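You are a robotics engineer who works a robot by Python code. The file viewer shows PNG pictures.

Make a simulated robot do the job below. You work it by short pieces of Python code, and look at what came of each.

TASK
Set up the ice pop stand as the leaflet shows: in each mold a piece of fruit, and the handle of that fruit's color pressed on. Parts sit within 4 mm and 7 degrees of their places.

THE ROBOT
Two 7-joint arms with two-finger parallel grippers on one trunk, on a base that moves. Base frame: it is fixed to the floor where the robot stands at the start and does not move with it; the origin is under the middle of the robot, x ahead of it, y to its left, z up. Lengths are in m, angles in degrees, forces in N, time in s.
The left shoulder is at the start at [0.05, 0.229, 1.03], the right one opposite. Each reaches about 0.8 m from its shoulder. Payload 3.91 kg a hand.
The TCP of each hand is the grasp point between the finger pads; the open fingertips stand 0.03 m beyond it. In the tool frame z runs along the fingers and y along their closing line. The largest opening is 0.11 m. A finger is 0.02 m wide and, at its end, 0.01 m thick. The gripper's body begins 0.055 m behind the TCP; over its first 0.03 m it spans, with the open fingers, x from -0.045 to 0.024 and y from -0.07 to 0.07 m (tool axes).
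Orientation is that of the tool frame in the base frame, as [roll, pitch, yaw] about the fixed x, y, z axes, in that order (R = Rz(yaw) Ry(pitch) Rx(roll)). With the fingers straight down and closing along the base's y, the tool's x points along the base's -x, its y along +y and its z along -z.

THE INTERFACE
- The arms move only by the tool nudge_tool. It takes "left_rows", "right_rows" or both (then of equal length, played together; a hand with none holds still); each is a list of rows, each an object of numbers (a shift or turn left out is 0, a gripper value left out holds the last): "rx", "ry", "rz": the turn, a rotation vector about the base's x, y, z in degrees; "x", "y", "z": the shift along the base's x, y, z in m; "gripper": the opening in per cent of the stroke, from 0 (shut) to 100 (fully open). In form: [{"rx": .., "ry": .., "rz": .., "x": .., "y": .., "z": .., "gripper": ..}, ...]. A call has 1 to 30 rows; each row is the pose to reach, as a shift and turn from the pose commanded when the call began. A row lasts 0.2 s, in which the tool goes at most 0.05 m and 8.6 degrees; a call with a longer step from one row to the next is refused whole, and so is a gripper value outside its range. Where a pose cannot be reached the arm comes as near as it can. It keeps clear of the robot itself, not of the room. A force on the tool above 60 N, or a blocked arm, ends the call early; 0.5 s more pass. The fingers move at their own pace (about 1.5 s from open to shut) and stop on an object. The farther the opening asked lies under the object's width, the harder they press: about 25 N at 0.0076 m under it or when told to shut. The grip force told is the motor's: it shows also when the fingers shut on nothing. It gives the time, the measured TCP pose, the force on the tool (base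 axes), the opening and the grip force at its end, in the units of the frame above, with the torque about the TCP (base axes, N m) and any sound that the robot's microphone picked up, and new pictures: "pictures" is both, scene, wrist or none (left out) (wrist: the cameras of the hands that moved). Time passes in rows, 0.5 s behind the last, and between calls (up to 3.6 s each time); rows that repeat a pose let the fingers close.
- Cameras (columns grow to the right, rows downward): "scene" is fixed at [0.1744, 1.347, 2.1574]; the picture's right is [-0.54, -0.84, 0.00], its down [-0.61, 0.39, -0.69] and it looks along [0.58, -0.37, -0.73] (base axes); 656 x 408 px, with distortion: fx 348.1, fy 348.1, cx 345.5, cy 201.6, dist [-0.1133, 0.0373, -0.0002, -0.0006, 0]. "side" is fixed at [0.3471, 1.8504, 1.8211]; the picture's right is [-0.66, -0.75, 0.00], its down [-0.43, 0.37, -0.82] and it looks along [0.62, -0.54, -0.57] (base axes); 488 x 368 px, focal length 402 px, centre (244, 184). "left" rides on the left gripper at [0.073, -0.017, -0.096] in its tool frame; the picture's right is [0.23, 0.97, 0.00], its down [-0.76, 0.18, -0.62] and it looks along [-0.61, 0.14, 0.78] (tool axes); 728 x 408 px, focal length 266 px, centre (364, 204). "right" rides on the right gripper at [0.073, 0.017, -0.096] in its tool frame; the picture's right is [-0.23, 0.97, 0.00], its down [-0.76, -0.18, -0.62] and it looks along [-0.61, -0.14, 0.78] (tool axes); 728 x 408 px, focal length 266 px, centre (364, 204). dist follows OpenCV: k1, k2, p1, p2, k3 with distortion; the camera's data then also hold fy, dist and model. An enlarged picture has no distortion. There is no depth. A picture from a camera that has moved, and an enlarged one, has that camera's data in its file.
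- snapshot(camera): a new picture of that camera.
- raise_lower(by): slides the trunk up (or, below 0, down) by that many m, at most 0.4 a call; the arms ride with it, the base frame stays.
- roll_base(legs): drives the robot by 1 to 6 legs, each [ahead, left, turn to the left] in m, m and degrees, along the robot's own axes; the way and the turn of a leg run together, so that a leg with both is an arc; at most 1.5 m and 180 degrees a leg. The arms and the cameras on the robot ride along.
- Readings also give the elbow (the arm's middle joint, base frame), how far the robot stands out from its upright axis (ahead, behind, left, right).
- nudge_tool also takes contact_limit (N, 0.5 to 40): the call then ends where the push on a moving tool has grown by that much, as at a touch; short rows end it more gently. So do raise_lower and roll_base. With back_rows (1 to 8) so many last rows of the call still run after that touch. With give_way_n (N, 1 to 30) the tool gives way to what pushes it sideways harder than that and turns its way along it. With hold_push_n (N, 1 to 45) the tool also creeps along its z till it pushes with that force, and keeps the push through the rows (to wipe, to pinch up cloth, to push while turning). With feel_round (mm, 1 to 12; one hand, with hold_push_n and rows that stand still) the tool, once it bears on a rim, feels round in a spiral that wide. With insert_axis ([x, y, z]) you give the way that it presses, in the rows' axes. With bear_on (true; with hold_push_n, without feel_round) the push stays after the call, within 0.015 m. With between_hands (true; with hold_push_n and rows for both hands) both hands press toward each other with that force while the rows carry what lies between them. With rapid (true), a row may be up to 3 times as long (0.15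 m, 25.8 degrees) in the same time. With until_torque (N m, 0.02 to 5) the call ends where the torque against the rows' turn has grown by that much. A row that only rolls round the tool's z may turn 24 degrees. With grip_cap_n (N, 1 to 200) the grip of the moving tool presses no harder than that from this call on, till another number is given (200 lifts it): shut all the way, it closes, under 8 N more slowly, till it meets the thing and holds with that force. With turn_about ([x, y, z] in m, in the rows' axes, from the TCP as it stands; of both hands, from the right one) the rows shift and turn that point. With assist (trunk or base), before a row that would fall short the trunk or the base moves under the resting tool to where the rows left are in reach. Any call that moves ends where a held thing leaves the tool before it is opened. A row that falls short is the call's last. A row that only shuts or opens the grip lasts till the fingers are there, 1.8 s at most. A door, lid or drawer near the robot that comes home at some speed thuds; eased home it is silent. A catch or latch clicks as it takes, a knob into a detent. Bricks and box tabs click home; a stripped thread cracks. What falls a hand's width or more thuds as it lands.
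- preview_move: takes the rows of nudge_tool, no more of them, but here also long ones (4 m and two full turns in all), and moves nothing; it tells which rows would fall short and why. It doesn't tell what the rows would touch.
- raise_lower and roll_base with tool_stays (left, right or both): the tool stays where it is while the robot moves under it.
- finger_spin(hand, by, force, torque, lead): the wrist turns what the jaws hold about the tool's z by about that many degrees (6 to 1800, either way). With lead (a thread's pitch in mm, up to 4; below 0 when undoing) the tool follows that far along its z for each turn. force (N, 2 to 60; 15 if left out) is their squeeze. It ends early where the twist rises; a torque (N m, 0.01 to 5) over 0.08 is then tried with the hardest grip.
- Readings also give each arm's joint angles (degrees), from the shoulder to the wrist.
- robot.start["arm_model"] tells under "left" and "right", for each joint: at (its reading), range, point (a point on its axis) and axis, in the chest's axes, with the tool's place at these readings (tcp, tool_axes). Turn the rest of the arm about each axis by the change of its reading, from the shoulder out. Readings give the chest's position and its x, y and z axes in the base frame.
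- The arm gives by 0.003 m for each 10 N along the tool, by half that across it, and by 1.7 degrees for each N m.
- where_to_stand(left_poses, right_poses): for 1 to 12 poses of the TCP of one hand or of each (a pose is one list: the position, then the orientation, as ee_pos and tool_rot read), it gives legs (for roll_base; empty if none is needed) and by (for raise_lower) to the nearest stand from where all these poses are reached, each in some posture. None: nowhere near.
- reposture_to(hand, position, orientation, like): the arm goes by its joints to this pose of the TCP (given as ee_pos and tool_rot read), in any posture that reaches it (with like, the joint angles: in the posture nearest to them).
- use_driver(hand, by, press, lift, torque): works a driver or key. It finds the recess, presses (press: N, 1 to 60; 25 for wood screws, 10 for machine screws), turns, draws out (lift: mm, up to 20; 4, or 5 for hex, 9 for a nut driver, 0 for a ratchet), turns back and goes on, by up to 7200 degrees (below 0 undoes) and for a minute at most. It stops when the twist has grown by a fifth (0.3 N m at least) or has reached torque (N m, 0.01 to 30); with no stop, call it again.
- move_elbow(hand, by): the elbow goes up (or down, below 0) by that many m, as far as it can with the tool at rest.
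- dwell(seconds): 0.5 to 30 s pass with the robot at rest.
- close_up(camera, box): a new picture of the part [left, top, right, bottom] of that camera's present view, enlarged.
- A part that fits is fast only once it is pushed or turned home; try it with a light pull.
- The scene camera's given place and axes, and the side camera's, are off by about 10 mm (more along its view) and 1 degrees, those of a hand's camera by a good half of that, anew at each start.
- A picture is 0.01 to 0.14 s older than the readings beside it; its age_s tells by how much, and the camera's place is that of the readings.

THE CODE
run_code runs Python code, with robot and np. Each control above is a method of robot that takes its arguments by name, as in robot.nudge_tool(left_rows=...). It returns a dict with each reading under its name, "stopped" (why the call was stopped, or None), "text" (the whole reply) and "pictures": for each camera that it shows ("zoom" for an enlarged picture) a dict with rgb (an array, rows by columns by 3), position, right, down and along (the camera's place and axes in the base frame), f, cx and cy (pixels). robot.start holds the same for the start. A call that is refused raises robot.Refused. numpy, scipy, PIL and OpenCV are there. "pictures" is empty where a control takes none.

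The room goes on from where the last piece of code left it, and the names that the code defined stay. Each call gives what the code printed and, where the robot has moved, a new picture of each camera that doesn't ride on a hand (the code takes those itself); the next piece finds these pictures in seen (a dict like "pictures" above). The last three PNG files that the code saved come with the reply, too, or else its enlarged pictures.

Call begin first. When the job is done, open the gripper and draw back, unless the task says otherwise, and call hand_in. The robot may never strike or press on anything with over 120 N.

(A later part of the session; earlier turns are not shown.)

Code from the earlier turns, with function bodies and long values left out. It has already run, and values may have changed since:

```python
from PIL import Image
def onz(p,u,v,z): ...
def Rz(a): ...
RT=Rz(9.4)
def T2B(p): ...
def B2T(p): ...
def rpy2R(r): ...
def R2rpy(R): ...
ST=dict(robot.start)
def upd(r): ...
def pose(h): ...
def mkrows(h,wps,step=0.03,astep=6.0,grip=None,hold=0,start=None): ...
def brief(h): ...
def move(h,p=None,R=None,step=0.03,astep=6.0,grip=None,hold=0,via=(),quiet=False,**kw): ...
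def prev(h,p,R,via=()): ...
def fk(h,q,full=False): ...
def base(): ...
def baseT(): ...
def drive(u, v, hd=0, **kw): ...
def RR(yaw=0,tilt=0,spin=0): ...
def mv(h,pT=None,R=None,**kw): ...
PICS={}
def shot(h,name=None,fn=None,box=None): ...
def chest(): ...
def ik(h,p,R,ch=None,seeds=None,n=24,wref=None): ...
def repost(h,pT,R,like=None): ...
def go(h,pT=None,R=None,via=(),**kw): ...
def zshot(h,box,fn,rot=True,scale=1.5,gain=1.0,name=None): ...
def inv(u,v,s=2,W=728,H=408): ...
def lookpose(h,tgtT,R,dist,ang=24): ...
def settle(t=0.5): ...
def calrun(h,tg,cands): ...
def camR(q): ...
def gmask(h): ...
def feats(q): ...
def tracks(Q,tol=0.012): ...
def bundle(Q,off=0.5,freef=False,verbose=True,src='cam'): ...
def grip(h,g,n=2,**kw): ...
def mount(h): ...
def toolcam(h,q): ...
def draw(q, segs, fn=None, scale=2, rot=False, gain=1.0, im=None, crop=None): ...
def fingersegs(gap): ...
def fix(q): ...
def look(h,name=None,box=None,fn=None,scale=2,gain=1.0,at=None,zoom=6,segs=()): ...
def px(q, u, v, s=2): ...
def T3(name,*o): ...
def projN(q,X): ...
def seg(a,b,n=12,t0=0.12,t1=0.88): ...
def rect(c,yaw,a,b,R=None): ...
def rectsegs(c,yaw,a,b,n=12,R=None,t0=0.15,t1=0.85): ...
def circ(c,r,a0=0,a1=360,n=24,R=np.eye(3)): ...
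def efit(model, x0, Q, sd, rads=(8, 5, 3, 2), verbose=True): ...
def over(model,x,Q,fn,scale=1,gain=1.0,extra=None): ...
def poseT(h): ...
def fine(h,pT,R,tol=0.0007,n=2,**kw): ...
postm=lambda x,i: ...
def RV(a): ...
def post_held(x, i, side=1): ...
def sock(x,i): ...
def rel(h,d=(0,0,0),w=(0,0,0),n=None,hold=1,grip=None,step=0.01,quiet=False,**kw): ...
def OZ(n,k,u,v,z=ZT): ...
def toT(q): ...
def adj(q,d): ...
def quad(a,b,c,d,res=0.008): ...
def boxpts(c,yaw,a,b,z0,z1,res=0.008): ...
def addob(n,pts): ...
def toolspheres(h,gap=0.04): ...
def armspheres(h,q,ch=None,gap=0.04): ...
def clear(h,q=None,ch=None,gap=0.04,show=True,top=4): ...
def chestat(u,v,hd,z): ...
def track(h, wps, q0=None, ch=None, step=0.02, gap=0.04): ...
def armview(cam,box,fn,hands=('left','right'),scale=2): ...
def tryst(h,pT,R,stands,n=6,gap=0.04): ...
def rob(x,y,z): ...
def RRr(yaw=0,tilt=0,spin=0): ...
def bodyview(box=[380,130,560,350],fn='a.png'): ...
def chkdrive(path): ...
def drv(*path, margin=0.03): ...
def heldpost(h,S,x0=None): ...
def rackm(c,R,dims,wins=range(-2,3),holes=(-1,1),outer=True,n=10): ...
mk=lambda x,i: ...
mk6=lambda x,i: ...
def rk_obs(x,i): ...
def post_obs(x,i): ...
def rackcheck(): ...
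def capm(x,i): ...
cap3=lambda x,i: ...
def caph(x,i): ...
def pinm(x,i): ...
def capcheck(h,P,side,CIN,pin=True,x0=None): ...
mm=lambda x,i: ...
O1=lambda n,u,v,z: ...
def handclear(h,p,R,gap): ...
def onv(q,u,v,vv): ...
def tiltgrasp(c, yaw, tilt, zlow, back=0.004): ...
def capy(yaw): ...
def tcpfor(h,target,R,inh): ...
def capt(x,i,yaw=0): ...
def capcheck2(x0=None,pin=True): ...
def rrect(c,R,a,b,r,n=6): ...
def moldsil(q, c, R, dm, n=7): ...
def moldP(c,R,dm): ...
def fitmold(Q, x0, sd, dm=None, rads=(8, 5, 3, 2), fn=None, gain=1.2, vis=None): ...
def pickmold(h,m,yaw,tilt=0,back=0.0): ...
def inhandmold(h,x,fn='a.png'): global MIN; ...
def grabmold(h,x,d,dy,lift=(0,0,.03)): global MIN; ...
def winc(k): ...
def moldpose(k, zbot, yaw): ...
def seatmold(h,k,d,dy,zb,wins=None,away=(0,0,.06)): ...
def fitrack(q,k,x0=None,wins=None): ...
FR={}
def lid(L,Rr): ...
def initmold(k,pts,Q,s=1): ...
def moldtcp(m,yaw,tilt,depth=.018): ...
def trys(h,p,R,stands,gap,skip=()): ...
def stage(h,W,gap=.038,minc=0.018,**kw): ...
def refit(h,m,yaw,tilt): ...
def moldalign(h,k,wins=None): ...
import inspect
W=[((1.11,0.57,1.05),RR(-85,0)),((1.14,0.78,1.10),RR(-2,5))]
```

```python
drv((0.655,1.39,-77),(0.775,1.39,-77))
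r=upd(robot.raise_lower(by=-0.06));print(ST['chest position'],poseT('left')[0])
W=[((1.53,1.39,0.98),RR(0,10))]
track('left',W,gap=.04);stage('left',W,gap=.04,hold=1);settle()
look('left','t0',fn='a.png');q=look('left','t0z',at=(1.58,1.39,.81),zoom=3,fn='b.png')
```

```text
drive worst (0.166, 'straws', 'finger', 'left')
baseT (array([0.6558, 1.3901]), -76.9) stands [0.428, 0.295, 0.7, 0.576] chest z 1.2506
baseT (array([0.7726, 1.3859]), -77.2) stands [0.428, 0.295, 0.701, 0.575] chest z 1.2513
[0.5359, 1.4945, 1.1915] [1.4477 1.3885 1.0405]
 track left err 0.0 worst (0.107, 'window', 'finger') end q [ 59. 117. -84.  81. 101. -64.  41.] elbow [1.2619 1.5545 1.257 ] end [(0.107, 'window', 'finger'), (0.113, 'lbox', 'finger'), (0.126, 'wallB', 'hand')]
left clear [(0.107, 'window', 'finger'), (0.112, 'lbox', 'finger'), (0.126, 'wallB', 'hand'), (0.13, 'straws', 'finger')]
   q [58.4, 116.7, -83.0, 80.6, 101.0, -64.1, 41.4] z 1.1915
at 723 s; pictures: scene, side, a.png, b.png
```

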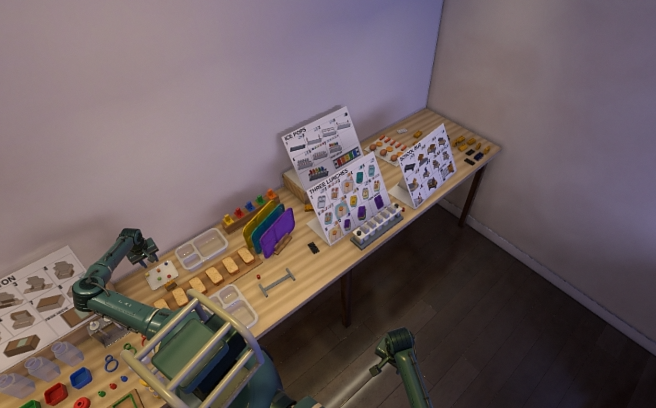

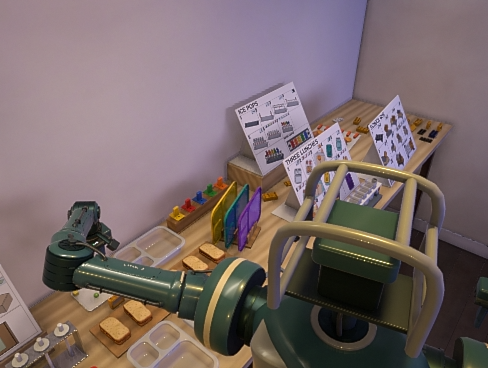

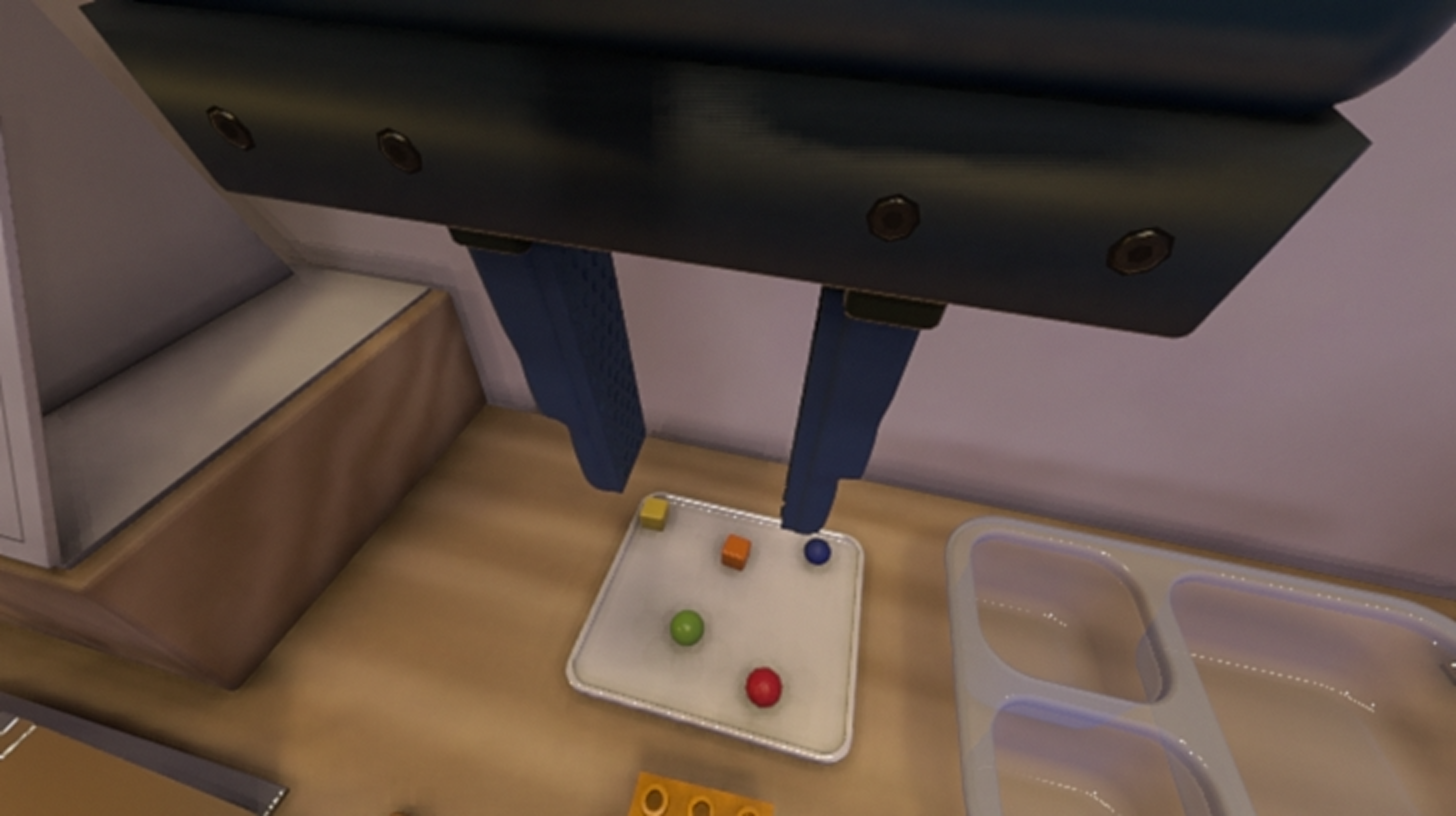

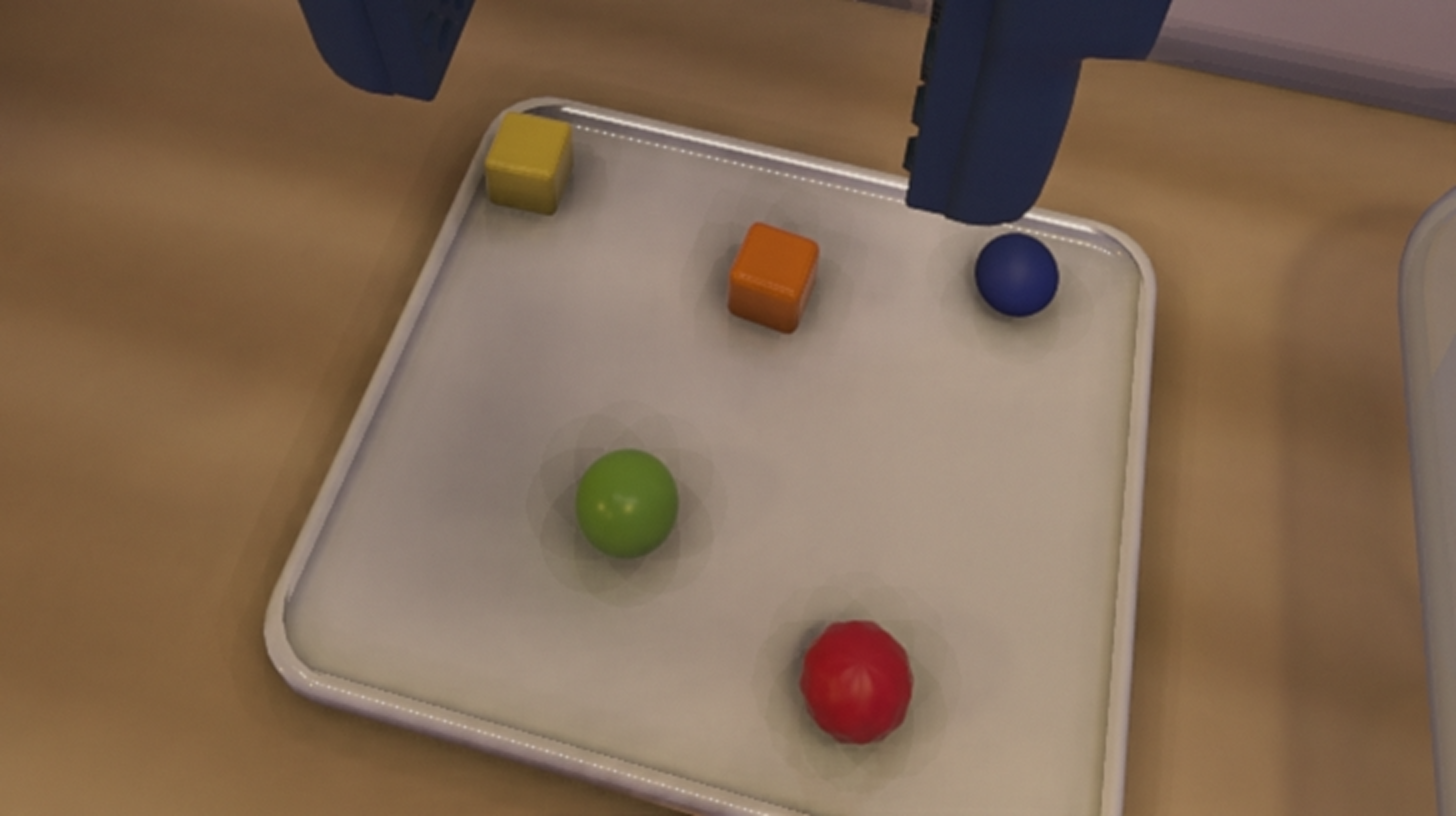

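```python
grip('left',64,n=3)
stage('left',[((1.595,1.43,0.915),RR(0,12))],gap=.07,hold=1);settle()
q=look('left','t1z',at=(1.585,1.405,.81),zoom=2.2,fn='a.png')
stage('left',[((1.585,1.355,0.915),RR(0,12))],gap=.07,hold=1);settle()
q=look('left','t2z',at=(1.58,1.385,.81),zoom=2.2,fn='b.png')
```

```text
left gap 0.0706 gf 0.1 F [0.1, -0.6, 0.1]
left clear [(0.065, 'wallB', 'hand'), (0.089, 'lbox', 'finger'), (0.094, 'cbox', 'hand'), (0.103, 'window', 'finger')]
   q [63.6, 105.8, -99.9, 56.7, 111.9, -54.3, 23.8] z 1.1915
left clear [(0.033, 'lbox', 'finger'), (0.074, 'wallB', 'hand'), (0.094, 'window', 'finger'), (0.139, 'sand', 'finger')]
   q [60.8, 101.0, -91.0, 61.0, 102.4, -57.3, 37.0] z 1.1915
at 728 s; pictures: scene, side, a.png, b.png
```

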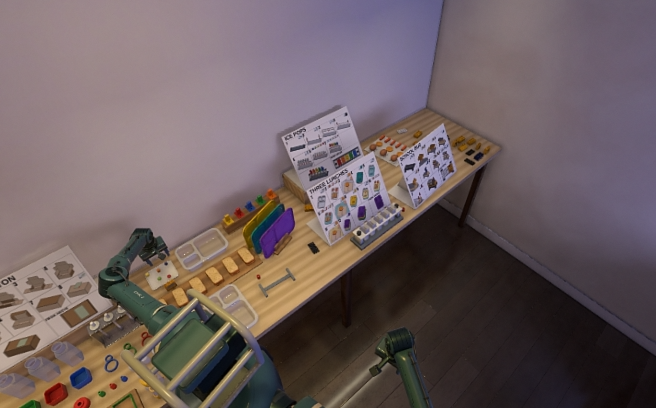

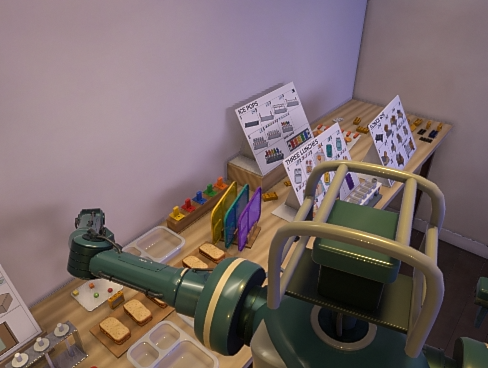

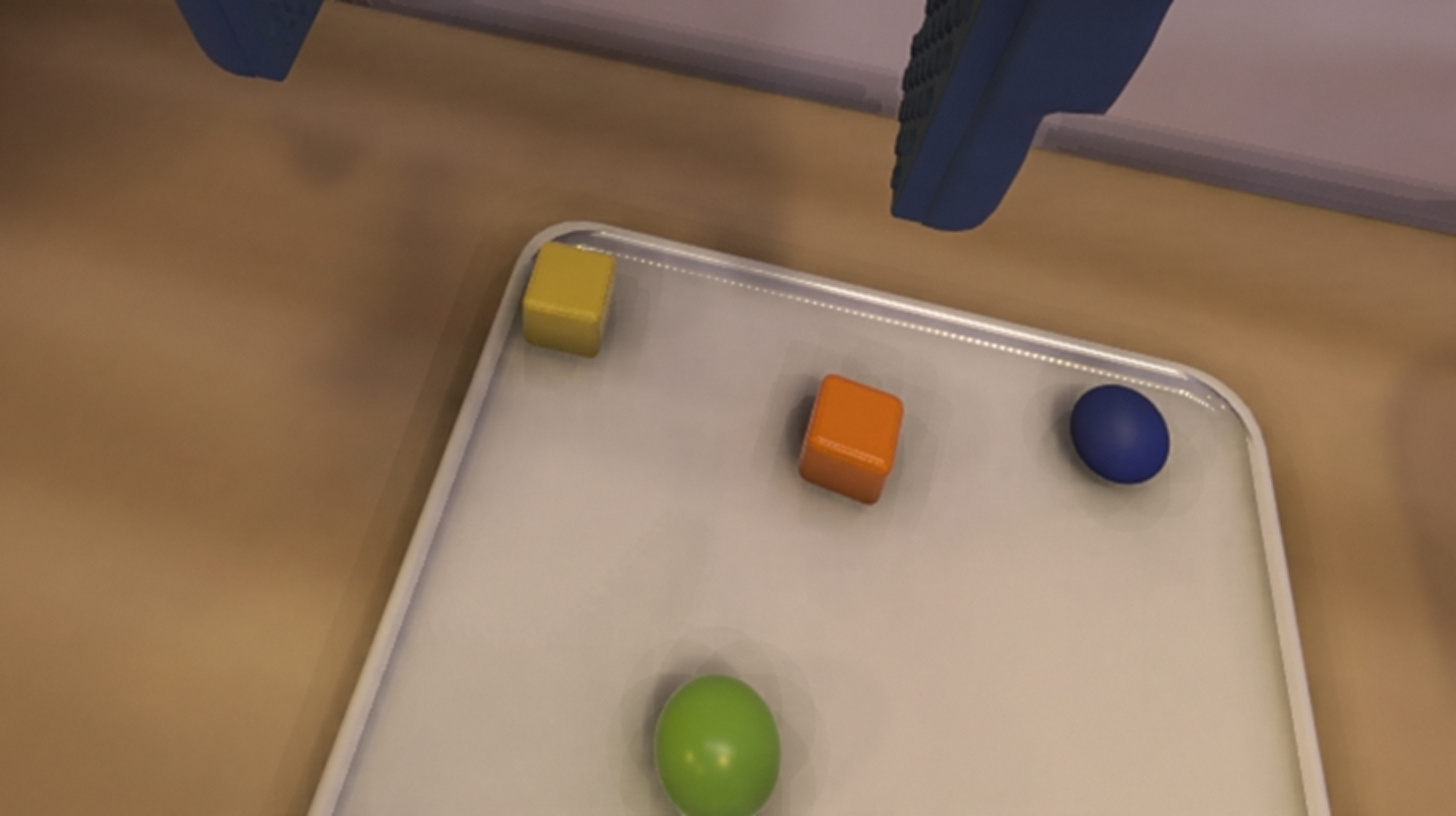

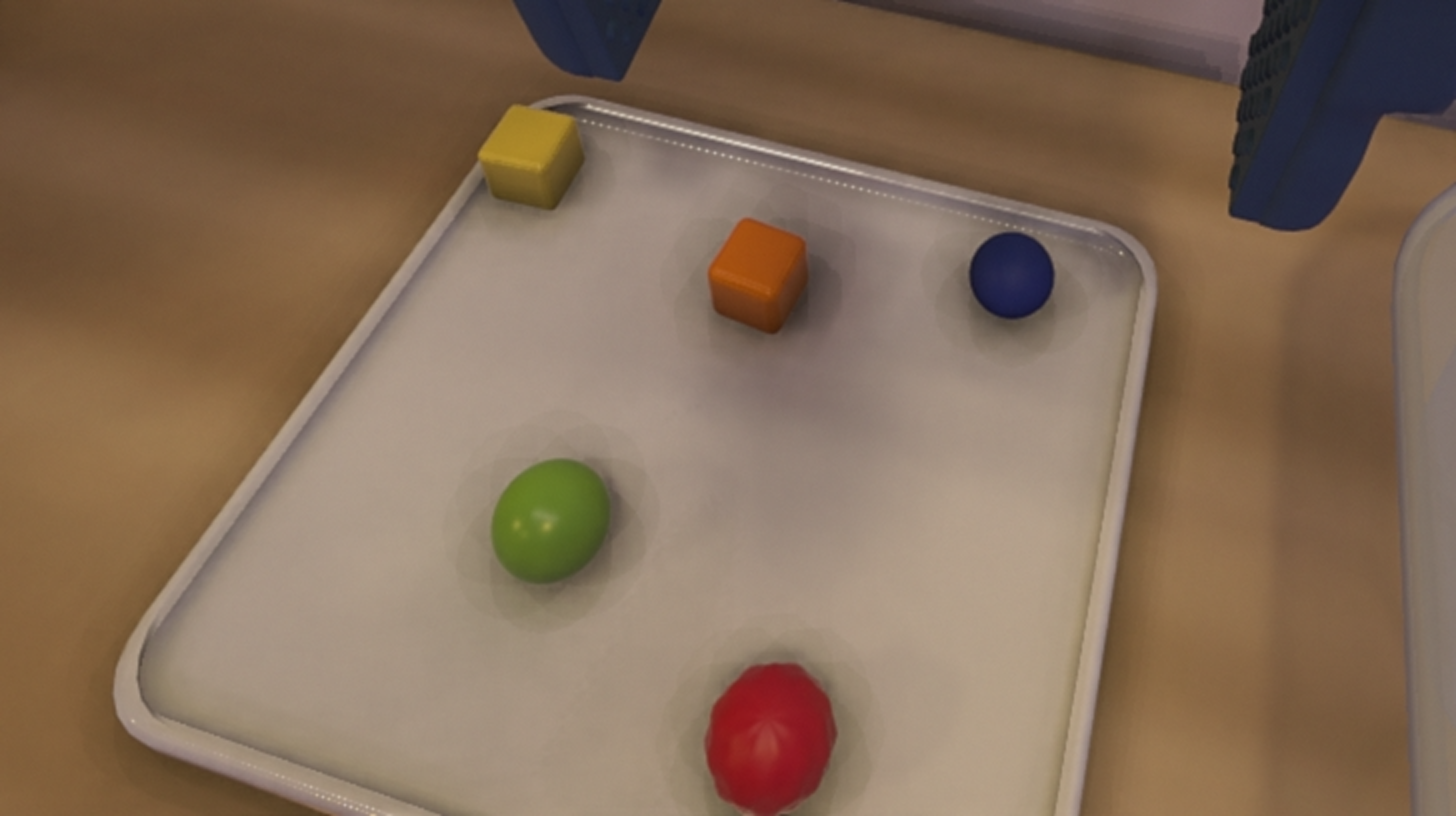

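```python
from scipy.spatial import ConvexHull
def sphsil(q,c,r,a0=0,a1=360,n=36):
    d=np.array(c)-q['position'];L=np.linalg.norm(d);d/=L
    e1=q['right']-d*(d@q['right']);e1/=np.linalg.norm(e1);e2=np.cross(d,e1)
    t=np.radians(np.linspace(a0,a1,n,endpoint=False));cc=np.array(c)-d*r*r/L;rr=r*np.sqrt(1-(r/L)**2)
    return cc+rr*(np.outer(np.cos(t),e1)+np.outer(np.sin(t),e2))
CU=np.array([[a,b,c] for a in(-.5,.5) for b in(-.5,.5) for c in(-.5,.5)])
def cubeE(q,c,R,s):
    uv=projN(q,np.array(c)+CU*s@R.T);v=ConvexHull(uv).vertices;return list(zip(v,np.roll(v,-1)))
def fitball(Q,c,r,sd=(.003,.003,.003,.001),fn=None,rads=(10,6,3,2)):
    m=lambda x,i:[sphsil(Q[i],x[:3],x[3])]
    x=efit(m,[*c,r],Q,sd,rads);return x,[m(x,i) for i in range(len(Q))]
def fitcube(Q,c,s,yaw,sd=(.003,.003,.003,.001,8),rads=(10,6,3,2)):
    x=np.array([*c,s,yaw])
    for rr in(rads[:2],rads[2:]):
        E=[cubeE(q,x[:3],Rz(x[4]),x[3]) for q in Q]
        def m(x,i):
            P=x[:3]+CU*x[3]@Rz(x[4]).T;return [seg(P[a],P[b],6,.2,.8) for a,b in E[i]]
        x=efit(m,x,Q,sd,rr,verbose=rr==rads[2:])
    return x,[m(x,i) for i in range(len(Q))]
A,B,C='t0z','t1z','t2z'
c0=dict(yellow=T3('y',(A,529,163),(B,568,300),(C,530,157)),orange=T3('o',(A,773,278),(B,851,439),(C,758,276)),blue=T3('b',(A,1017,275),(B,1120,434),(C,1012,275)),
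 green=T3('g',(A,627,503),(B,717,750),(C,550,520)),red=T3('r',(A,857,682),(C,770,740)))
Q=[PICS[k] for k in(A,B,C)];SG=[[],[],[]];FX={}
for n in c0:
    print(n,end=' ')
    x,sg=fitcube(Q,c0[n],.012,0 if n=='yellow' else -10) if n in('yellow','orange') else fitball(Q,c0[n],.0075)
    FX[n]=x
    for i in range(3): SG[i]+=sg[i]
def tm(x,i):
    P=rect([x[0],x[1],x[2]],x[3],x[4],x[5]);return [seg(P[k],P[(k+1)%4],20,.15,.85) for k in range(4)]
for a in[(545,95),(1157,270),(263,640)]: print(onz(*px(PICS[A],*a),.808))
ims=[draw(q,[(s,(0,255,0)) for s in SG[i]],None,2,True) for i,q in enumerate(Q)]
Image.fromarray(ims[1]).save('a.png');Image.fromarray(ims[2]).save('b.png')
```

```text
y [1.6158 1.4381 0.8129] [0.26 0.29 0.16]
o [1.6038 1.3883 0.8123] [0.2  0.41 0.27]
b [1.6157 1.3458 0.8122] [0.25 0.43 0.18]
g [1.5575 1.4019 0.8133] [0.21 0.25 0.21]
r [1.5395 1.3616 0.8143] [0.07 0.07]
yellow fit [1.6165 1.4382 0.8119 0.0126 1.2796] med res px 0.32 n 108
orange fit [ 1.6043  1.3885  0.8114  0.0124 -5.6662] med res px 0.29 n 107
blue fit [1.6158 1.346  0.812  0.0074] med res px 0.27 n 108
green fit [1.5574 1.4018 0.8133 0.008 ] med res px 0.24 n 99
red fit [1.54   1.3617 0.8136 0.0081] med res px 0.29 n 69
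[1.6353 1.4415 0.808 ]
[1.626  1.3203 0.808 ]
[1.5261 1.4493 0.808 ]
at 728 s; pictures: a.png, b.png
```

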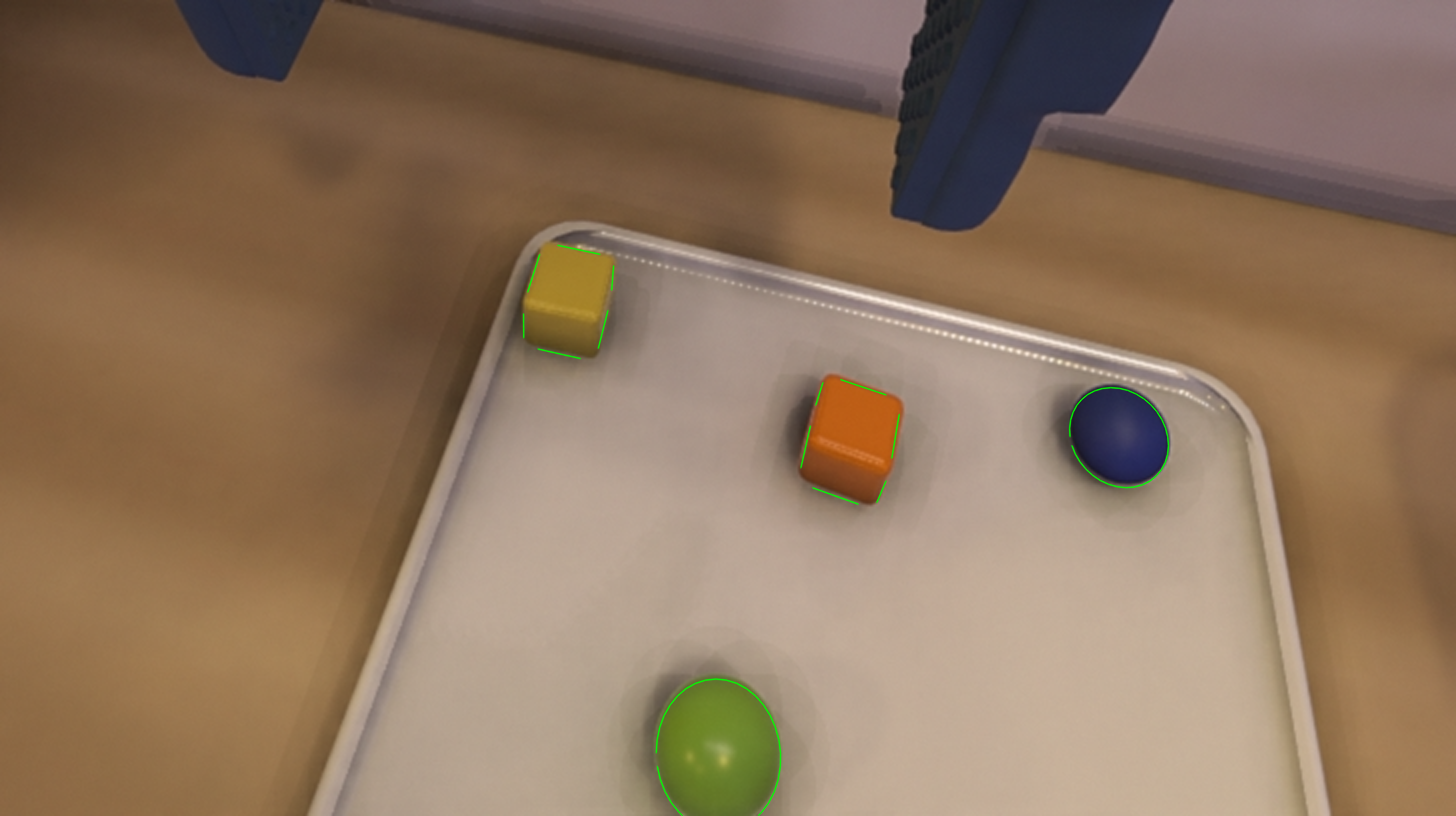

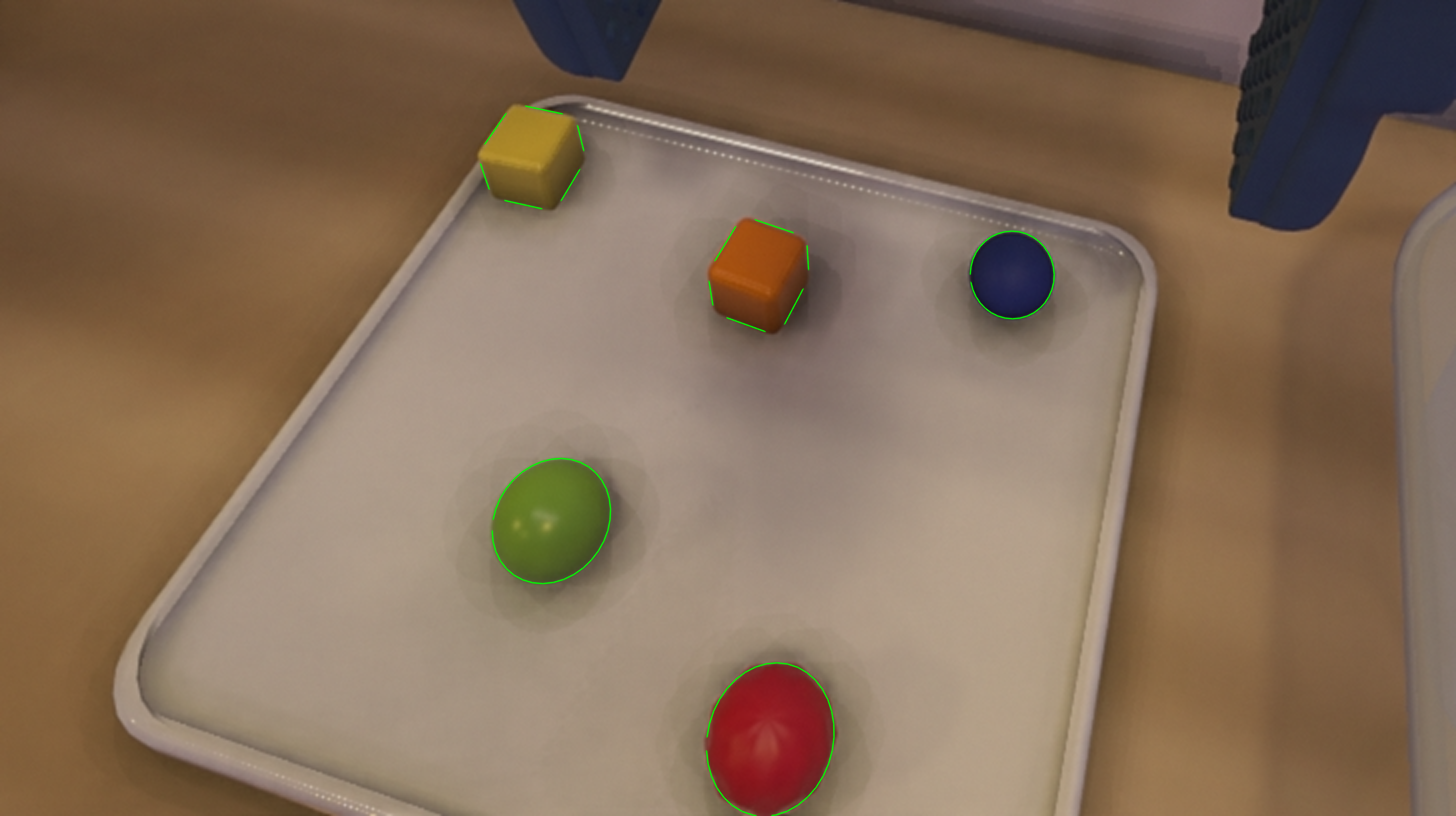

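```python
def tm(x,i):
    P=rect([x[0],x[1],x[2]],x[3],x[4],x[5]);return [seg(P[k],P[(k+1)%4],20,.15,.85) for k in range(4)]
x0=[1.577,1.386,.809,1.5,.117,.13]
x=efit(tm,x0,Q,[.003,.003,.003,2,.004,.004],rads=(12,8,5,3,2))
ims=[draw(q,[(s,(0,255,0)) for s in tm(x,i)],None,2,True) for i,q in enumerate(Q)]
Image.fromarray(ims[0]).save('a.png');Image.fromarray(ims[2]).save('b.png')
```

```text
fit [ 1.5762  1.3858  0.8076 -0.8077  0.1122  0.1297] med res px 0.25 n 181
at 728 s; pictures: a.png, b.png
```

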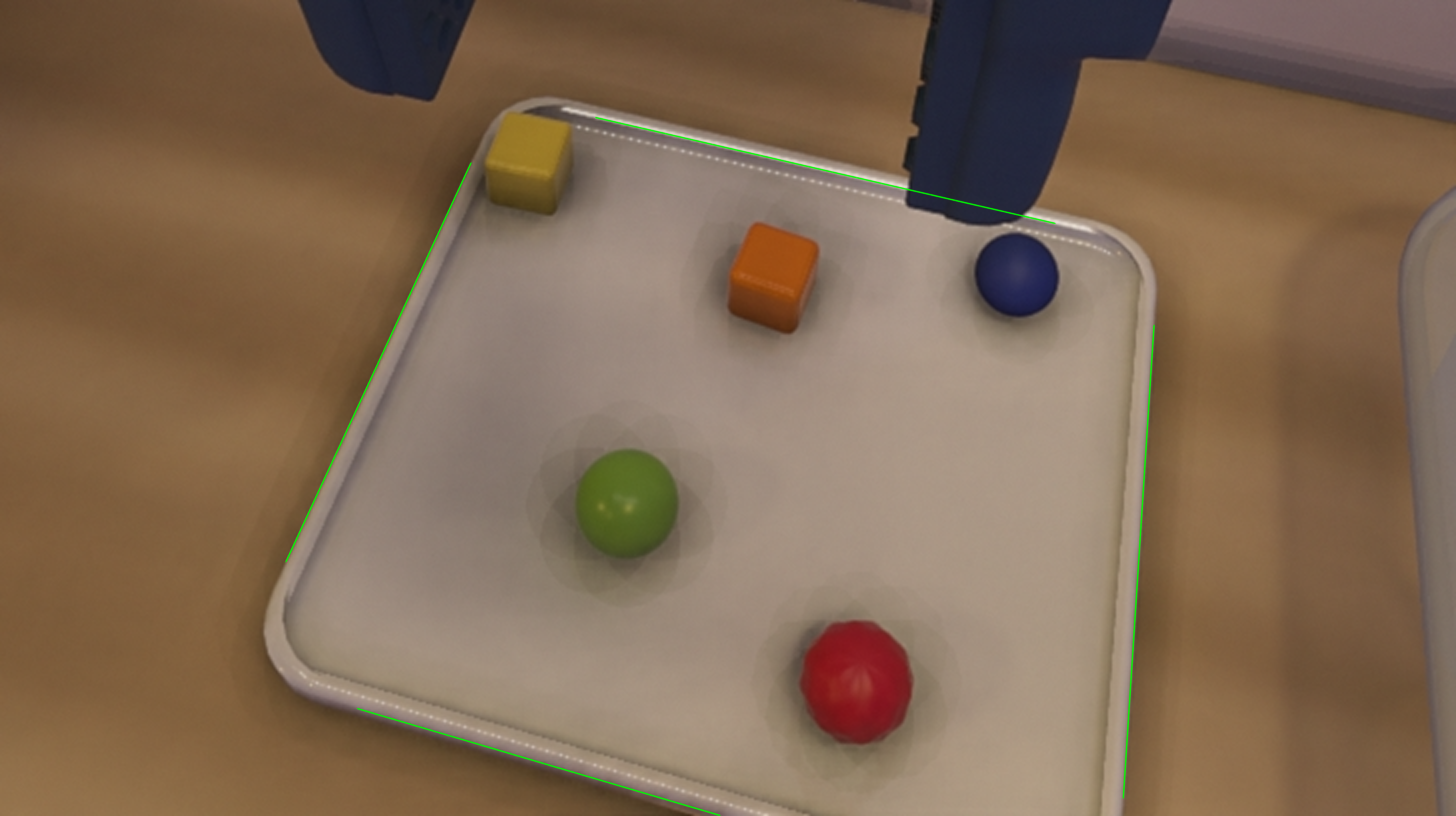

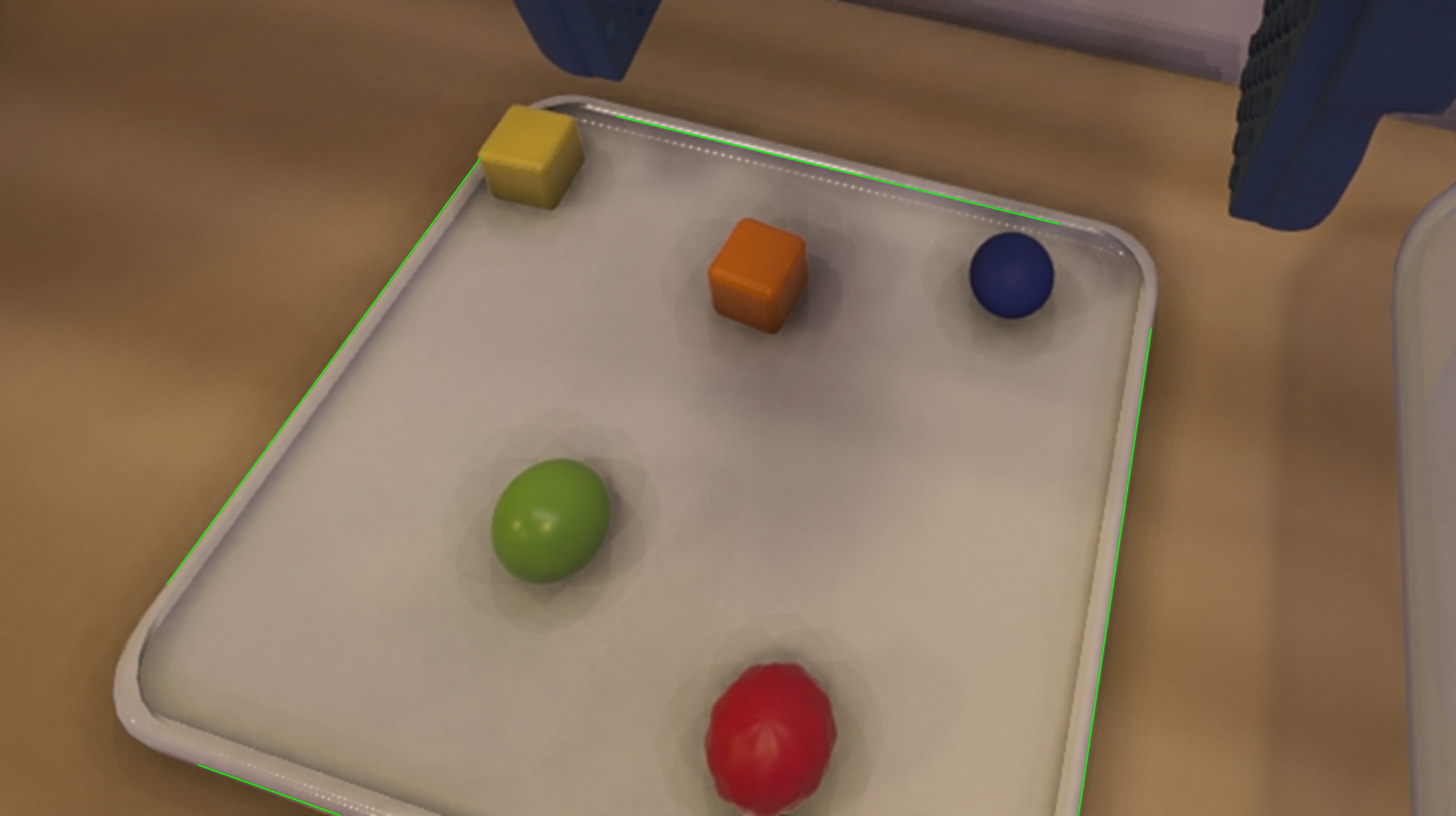

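```python
def fruitfit(n,q,c=None,sdz=.0003):
    x=FX[n];c=x[:3] if c is None else c
    if len(x)==5: return fitcube([q],c,x[3],x[4],sd=(.002,.002,sdz,.0003,3),rads=(8,5,3,2))
    return fitball([q],c,x[3],sd=(.002,.002,sdz,.0002),rads=(8,5,3,2))
def hoverfruit(n,yaw,tilt,zlow,g,off=(0,0,0)):
    p,R=tiltgrasp(FX[n],yaw,tilt,zlow,0.001);gap=g*.0011
    stage('left',[(p+[0,0,.06],R),(p+[0,0,.018],R)],gap=gap,grip=g,hold=2,minc=.012);settle()
    q=look('left','fh',at=FX[n][:3]+[0,0,.008],zoom=3.2)
    x,sg=fruitfit(n,q);p,R=tiltgrasp(x,yaw,tilt,zlow,0.001);p=p+off
    Rt=RT.T@R;gp=ST['left_finger_gap'];ex=[]
    for s in(-1,1):
        F=np.array([[a,s*(gp/2+b),.03] for a,b in((-.01,0),(.01,0),(.01,.01),(-.01,.01),(-.01,0))])
        ex+=[(p+F@Rt.T,(255,255,0)),(q['ptool']+F@q['Rtool'].T,(255,0,255))]
    draw(q,[(s,(0,255,0)) for s in sg[0]]+ex,'a.png',2,True)
    d=p-q['ptool'];print('shift',d,R2rpy(q['Rtool']),'gap',gp);return x,d
x,d=hoverfruit('blue',0,12,.8062,21,off=(0,.001,0))
```

```text
left clear [(0.027, 'lbox', 'finger'), (0.048, 'wallB', 'hand'), (0.112, 'window', 'finger'), (0.134, 'sand', 'hand')]
   q [60.6, 92.5, -92.8, 46.3, 108.1, -58.1, 28.9] z 1.1915
left clear [(0.017, 'lbox', 'finger'), (0.049, 'wallB', 'hand'), (0.072, 'window', 'hand'), (0.094, 'sand', 'hand')]
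   q [54.7, 87.7, -97.4, 41.6, 118.3, -51.0, 25.4] z 1.1915
fit [1.6153 1.3455 0.812  0.0074] med res px 0.28 n 36
shift [ 0.0005  0.002  -0.0166] [np.float64(-179.59061326730367), np.float64(11.964018794214265), np.float64(-179.9813004336936)] gap 0.0233
at 732 s; pictures: scene, side, a.png
```

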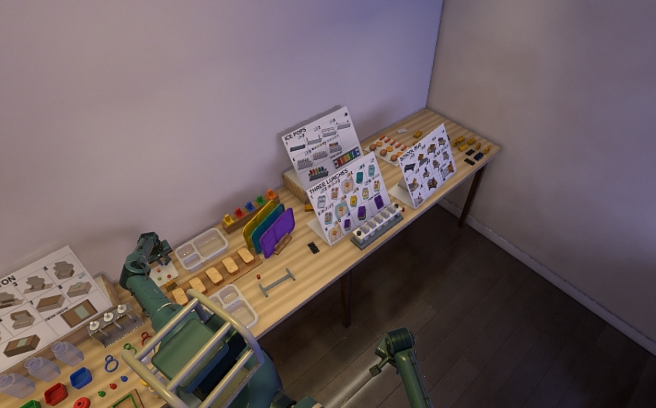

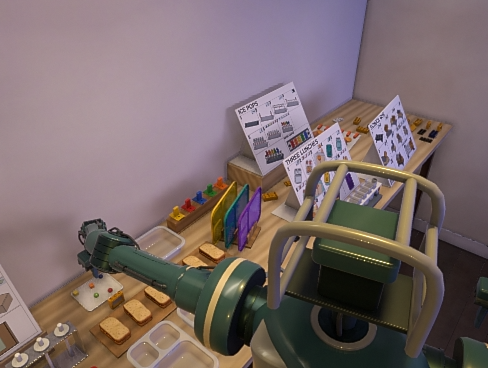

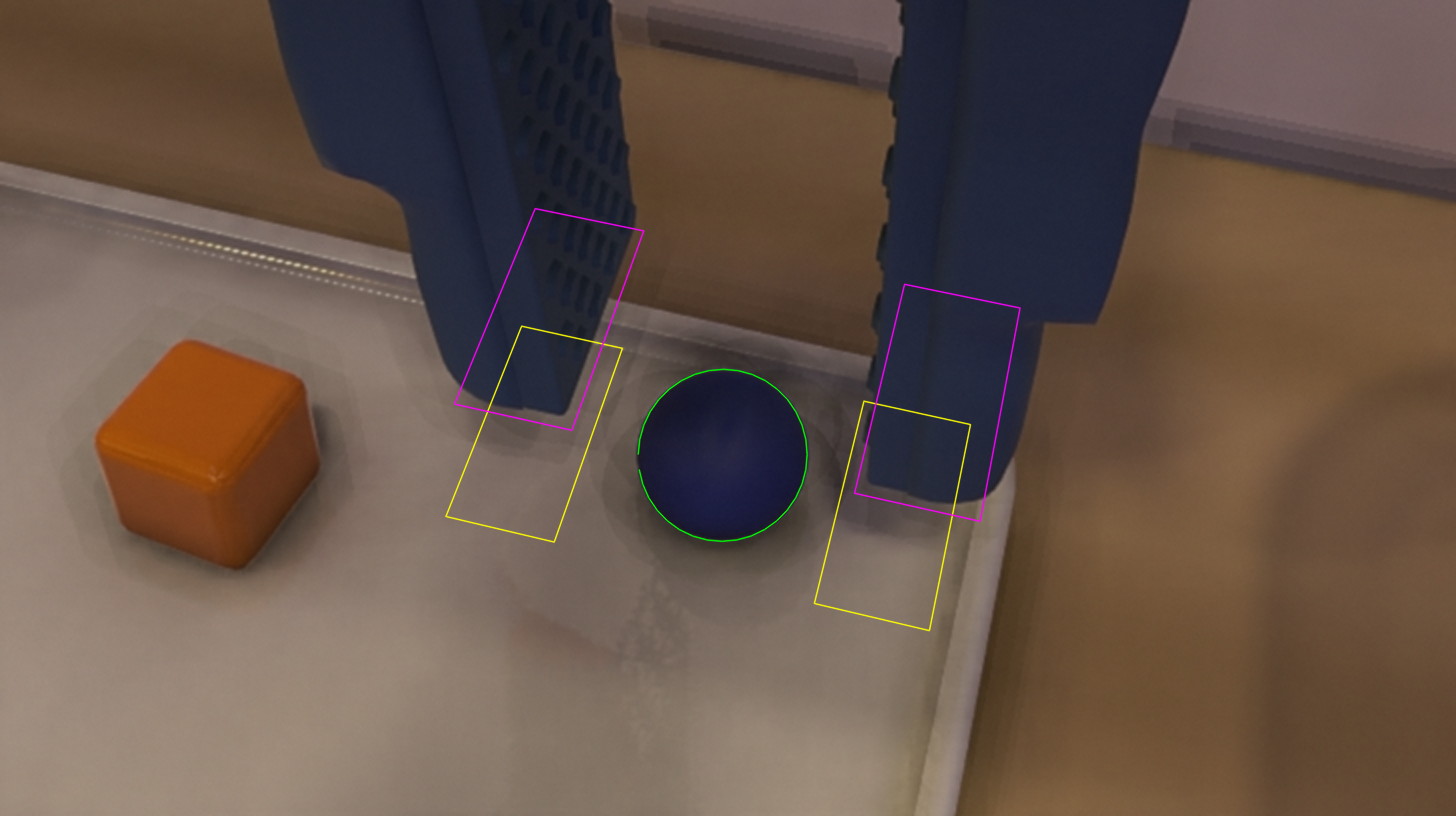

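```python
def grabfruit(n,x,d,dy=0,cap=5):
    global FIN
    rel('left',[d[0],d[1],0],[0,0,dy],hold=1,quiet=True)
    r=rel('left',[0,0,d[2]],step=.003,hold=2,contact_limit=3)
    if r['stopped']: raise Exception('touched')
    q=look('left','fg',at=x[:3]+[0,0,.006],zoom=3.2,fn='b.png')
    grip('left',0,n=3,grip_cap_n=cap);p,R=poseT('left');c=R.T@(x[:3]-p);c[1]=0
    rel('left',[0,0,.03],step=.005);settle();inhandfruit(n,c)
def inhandfruit(n,c):
    global FIN
    p,R=poseT('left');q=look('left','fi',at=p+R@c,zoom=3.2)
    y,sg=fruitfit(n,q,q['ptool']+q['Rtool']@c,sdz=.001);FIN=q['Rtool'].T@(y[:3]-q['ptool']);print('in hand',FIN)
    draw(q,[(s,(0,255,0)) for s in sg[0]],'a.png',2,True)
grabfruit('blue',x,d)
```

```text
left [1.6119 1.346  0.8363] [-179.6   12.   180. ] F_T [-0.6 -0.6  0.4] M_T [-0.    0.05 -0.01] gap 0.0233
left gap 0.0139 gf 5.9 F [0.7, -0.2, 0.6]
left [1.6118 1.3456 0.8682] [-179.7   12.1 -179.7] F_T [-0.8  0.5 -0.8] M_T [-0.02  0.01  0.02] gap 0.0139
fit [1.6157 1.3458 0.8419 0.0074] med res px 0.27 n 30
in hand [0.0006 0.     0.0264]
at 737 s; pictures: scene, side, b.png, a.png
```

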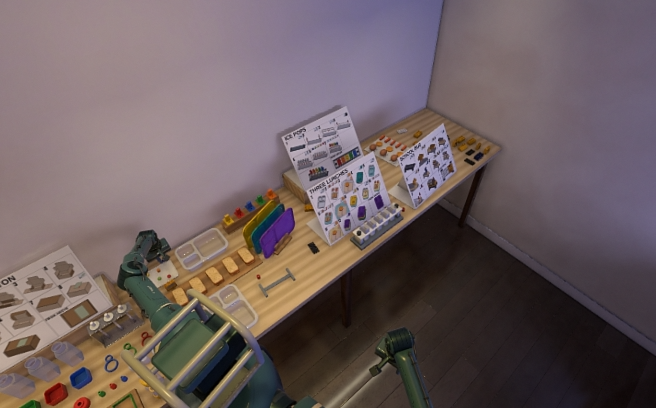

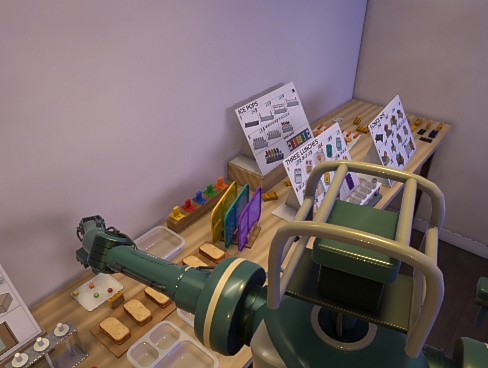

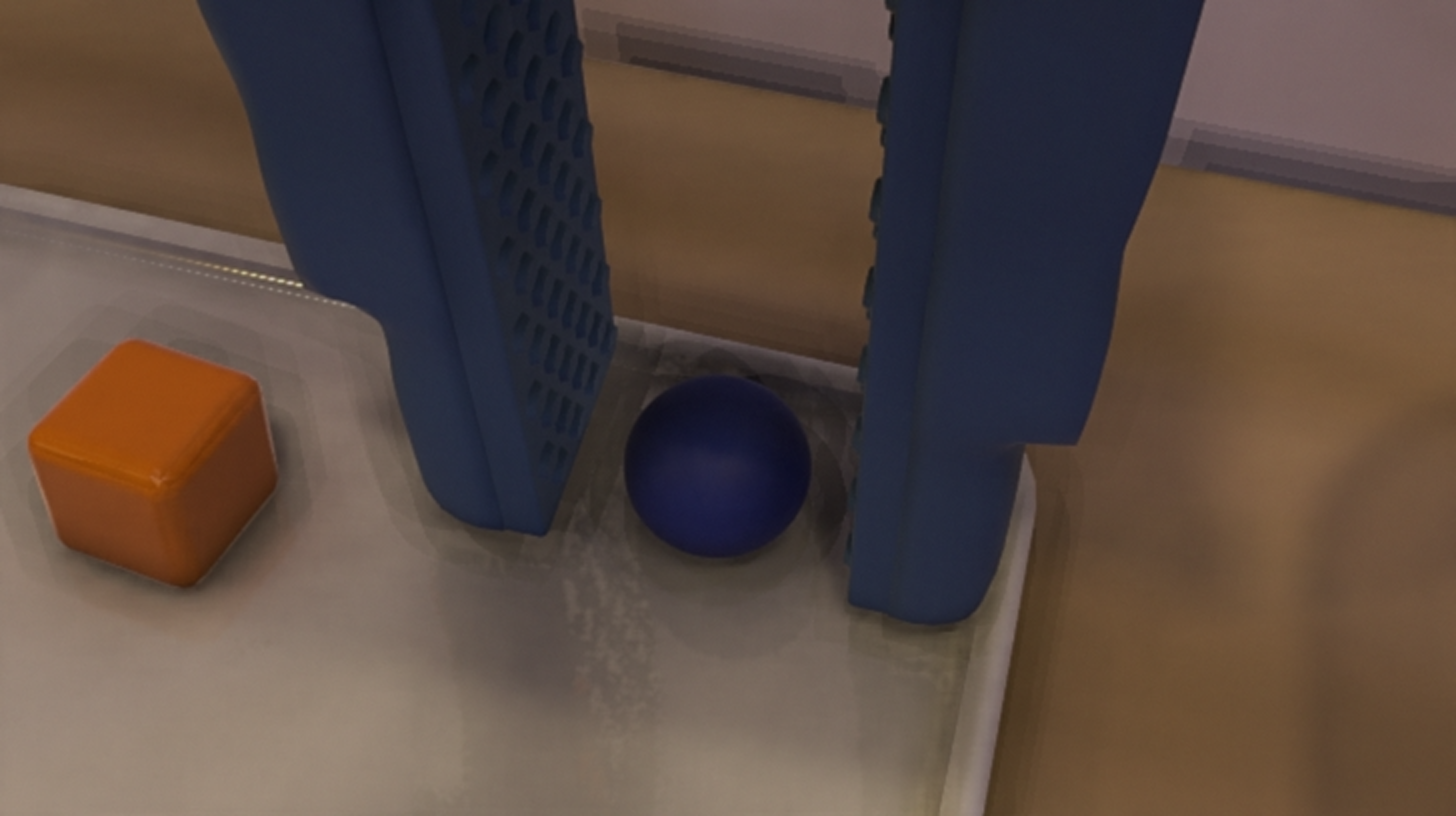

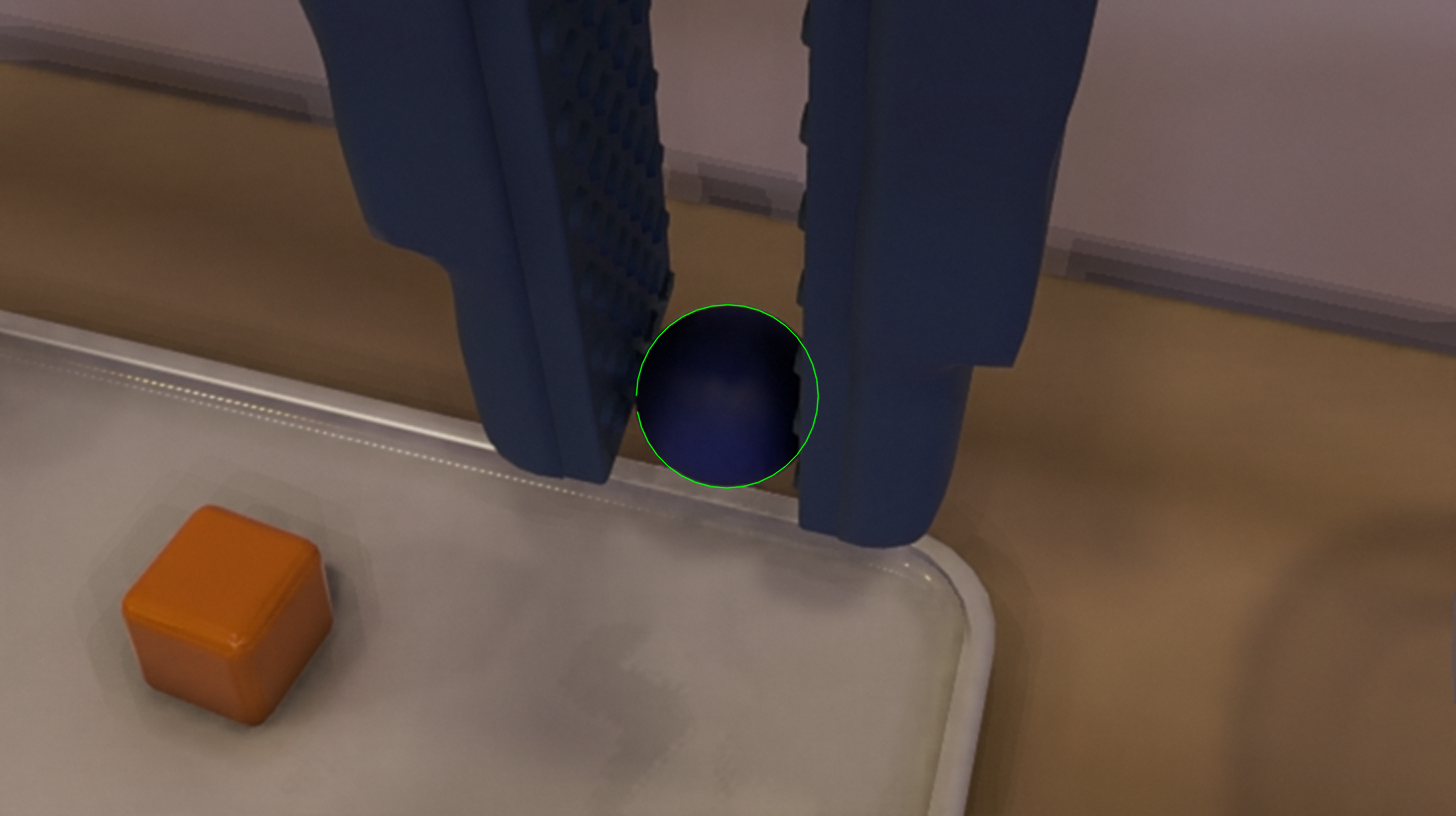

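```python
settle(3);inhandfruit('blue',FIN);print(ST['left_finger_gap'])
assert abs(FIN[2]-.0264)<.001
def carry(k):
    p,_=poseT('left');R=pose('left')[1]
    stage('left',[((p[0]-.02,p[1],.97),R),((1.44,1.37,1.04),RR(-10,5))],gap=.02)
    drv((0.466,1.39,-77),(0.466,winc(k)[1]+.27,-77))
    print(ST['left_finger_gap'],poseT('left')[0])
carry(-2)
```

```text
fit [1.6157 1.3458 0.8419 0.0074] med res px 0.24 n 30
in hand [0.0006 0.0001 0.0264]
0.0139
left clear [(0.068, 'wallB', 'hand'), (0.089, 'lbox', 'finger'), (0.132, 'window', 'finger'), (0.171, 'sand', 'finger')]
   q [66.1, 102.1, -82.9, 60.6, 95.3, -68.5, 36.9] z 1.1916
left clear [(0.157, 'straws', 'finger'), (0.164, 'window', 'finger'), (0.168, 'lbox', 'finger'), (0.17, 'sand', 'finger')]
   q [67.8, 126.5, -75.9, 101.3, 98.5, -79.7, 43.3] z 1.1914
drive worst (0.107, 'stand', 'finger', 'left')
baseT (array([0.473 , 1.3898]), -76.9) stands [0.428, 0.295, 0.689, 0.576] chest z 1.1918
baseT (array([0.4645, 0.6355]), -77.30000000000001) stands [0.428, 0.295, 0.689, 0.576] chest z 1.1911
0.0139 [1.1259 0.6193 1.0405]
at 752 s; pictures: scene, side, a.png
```

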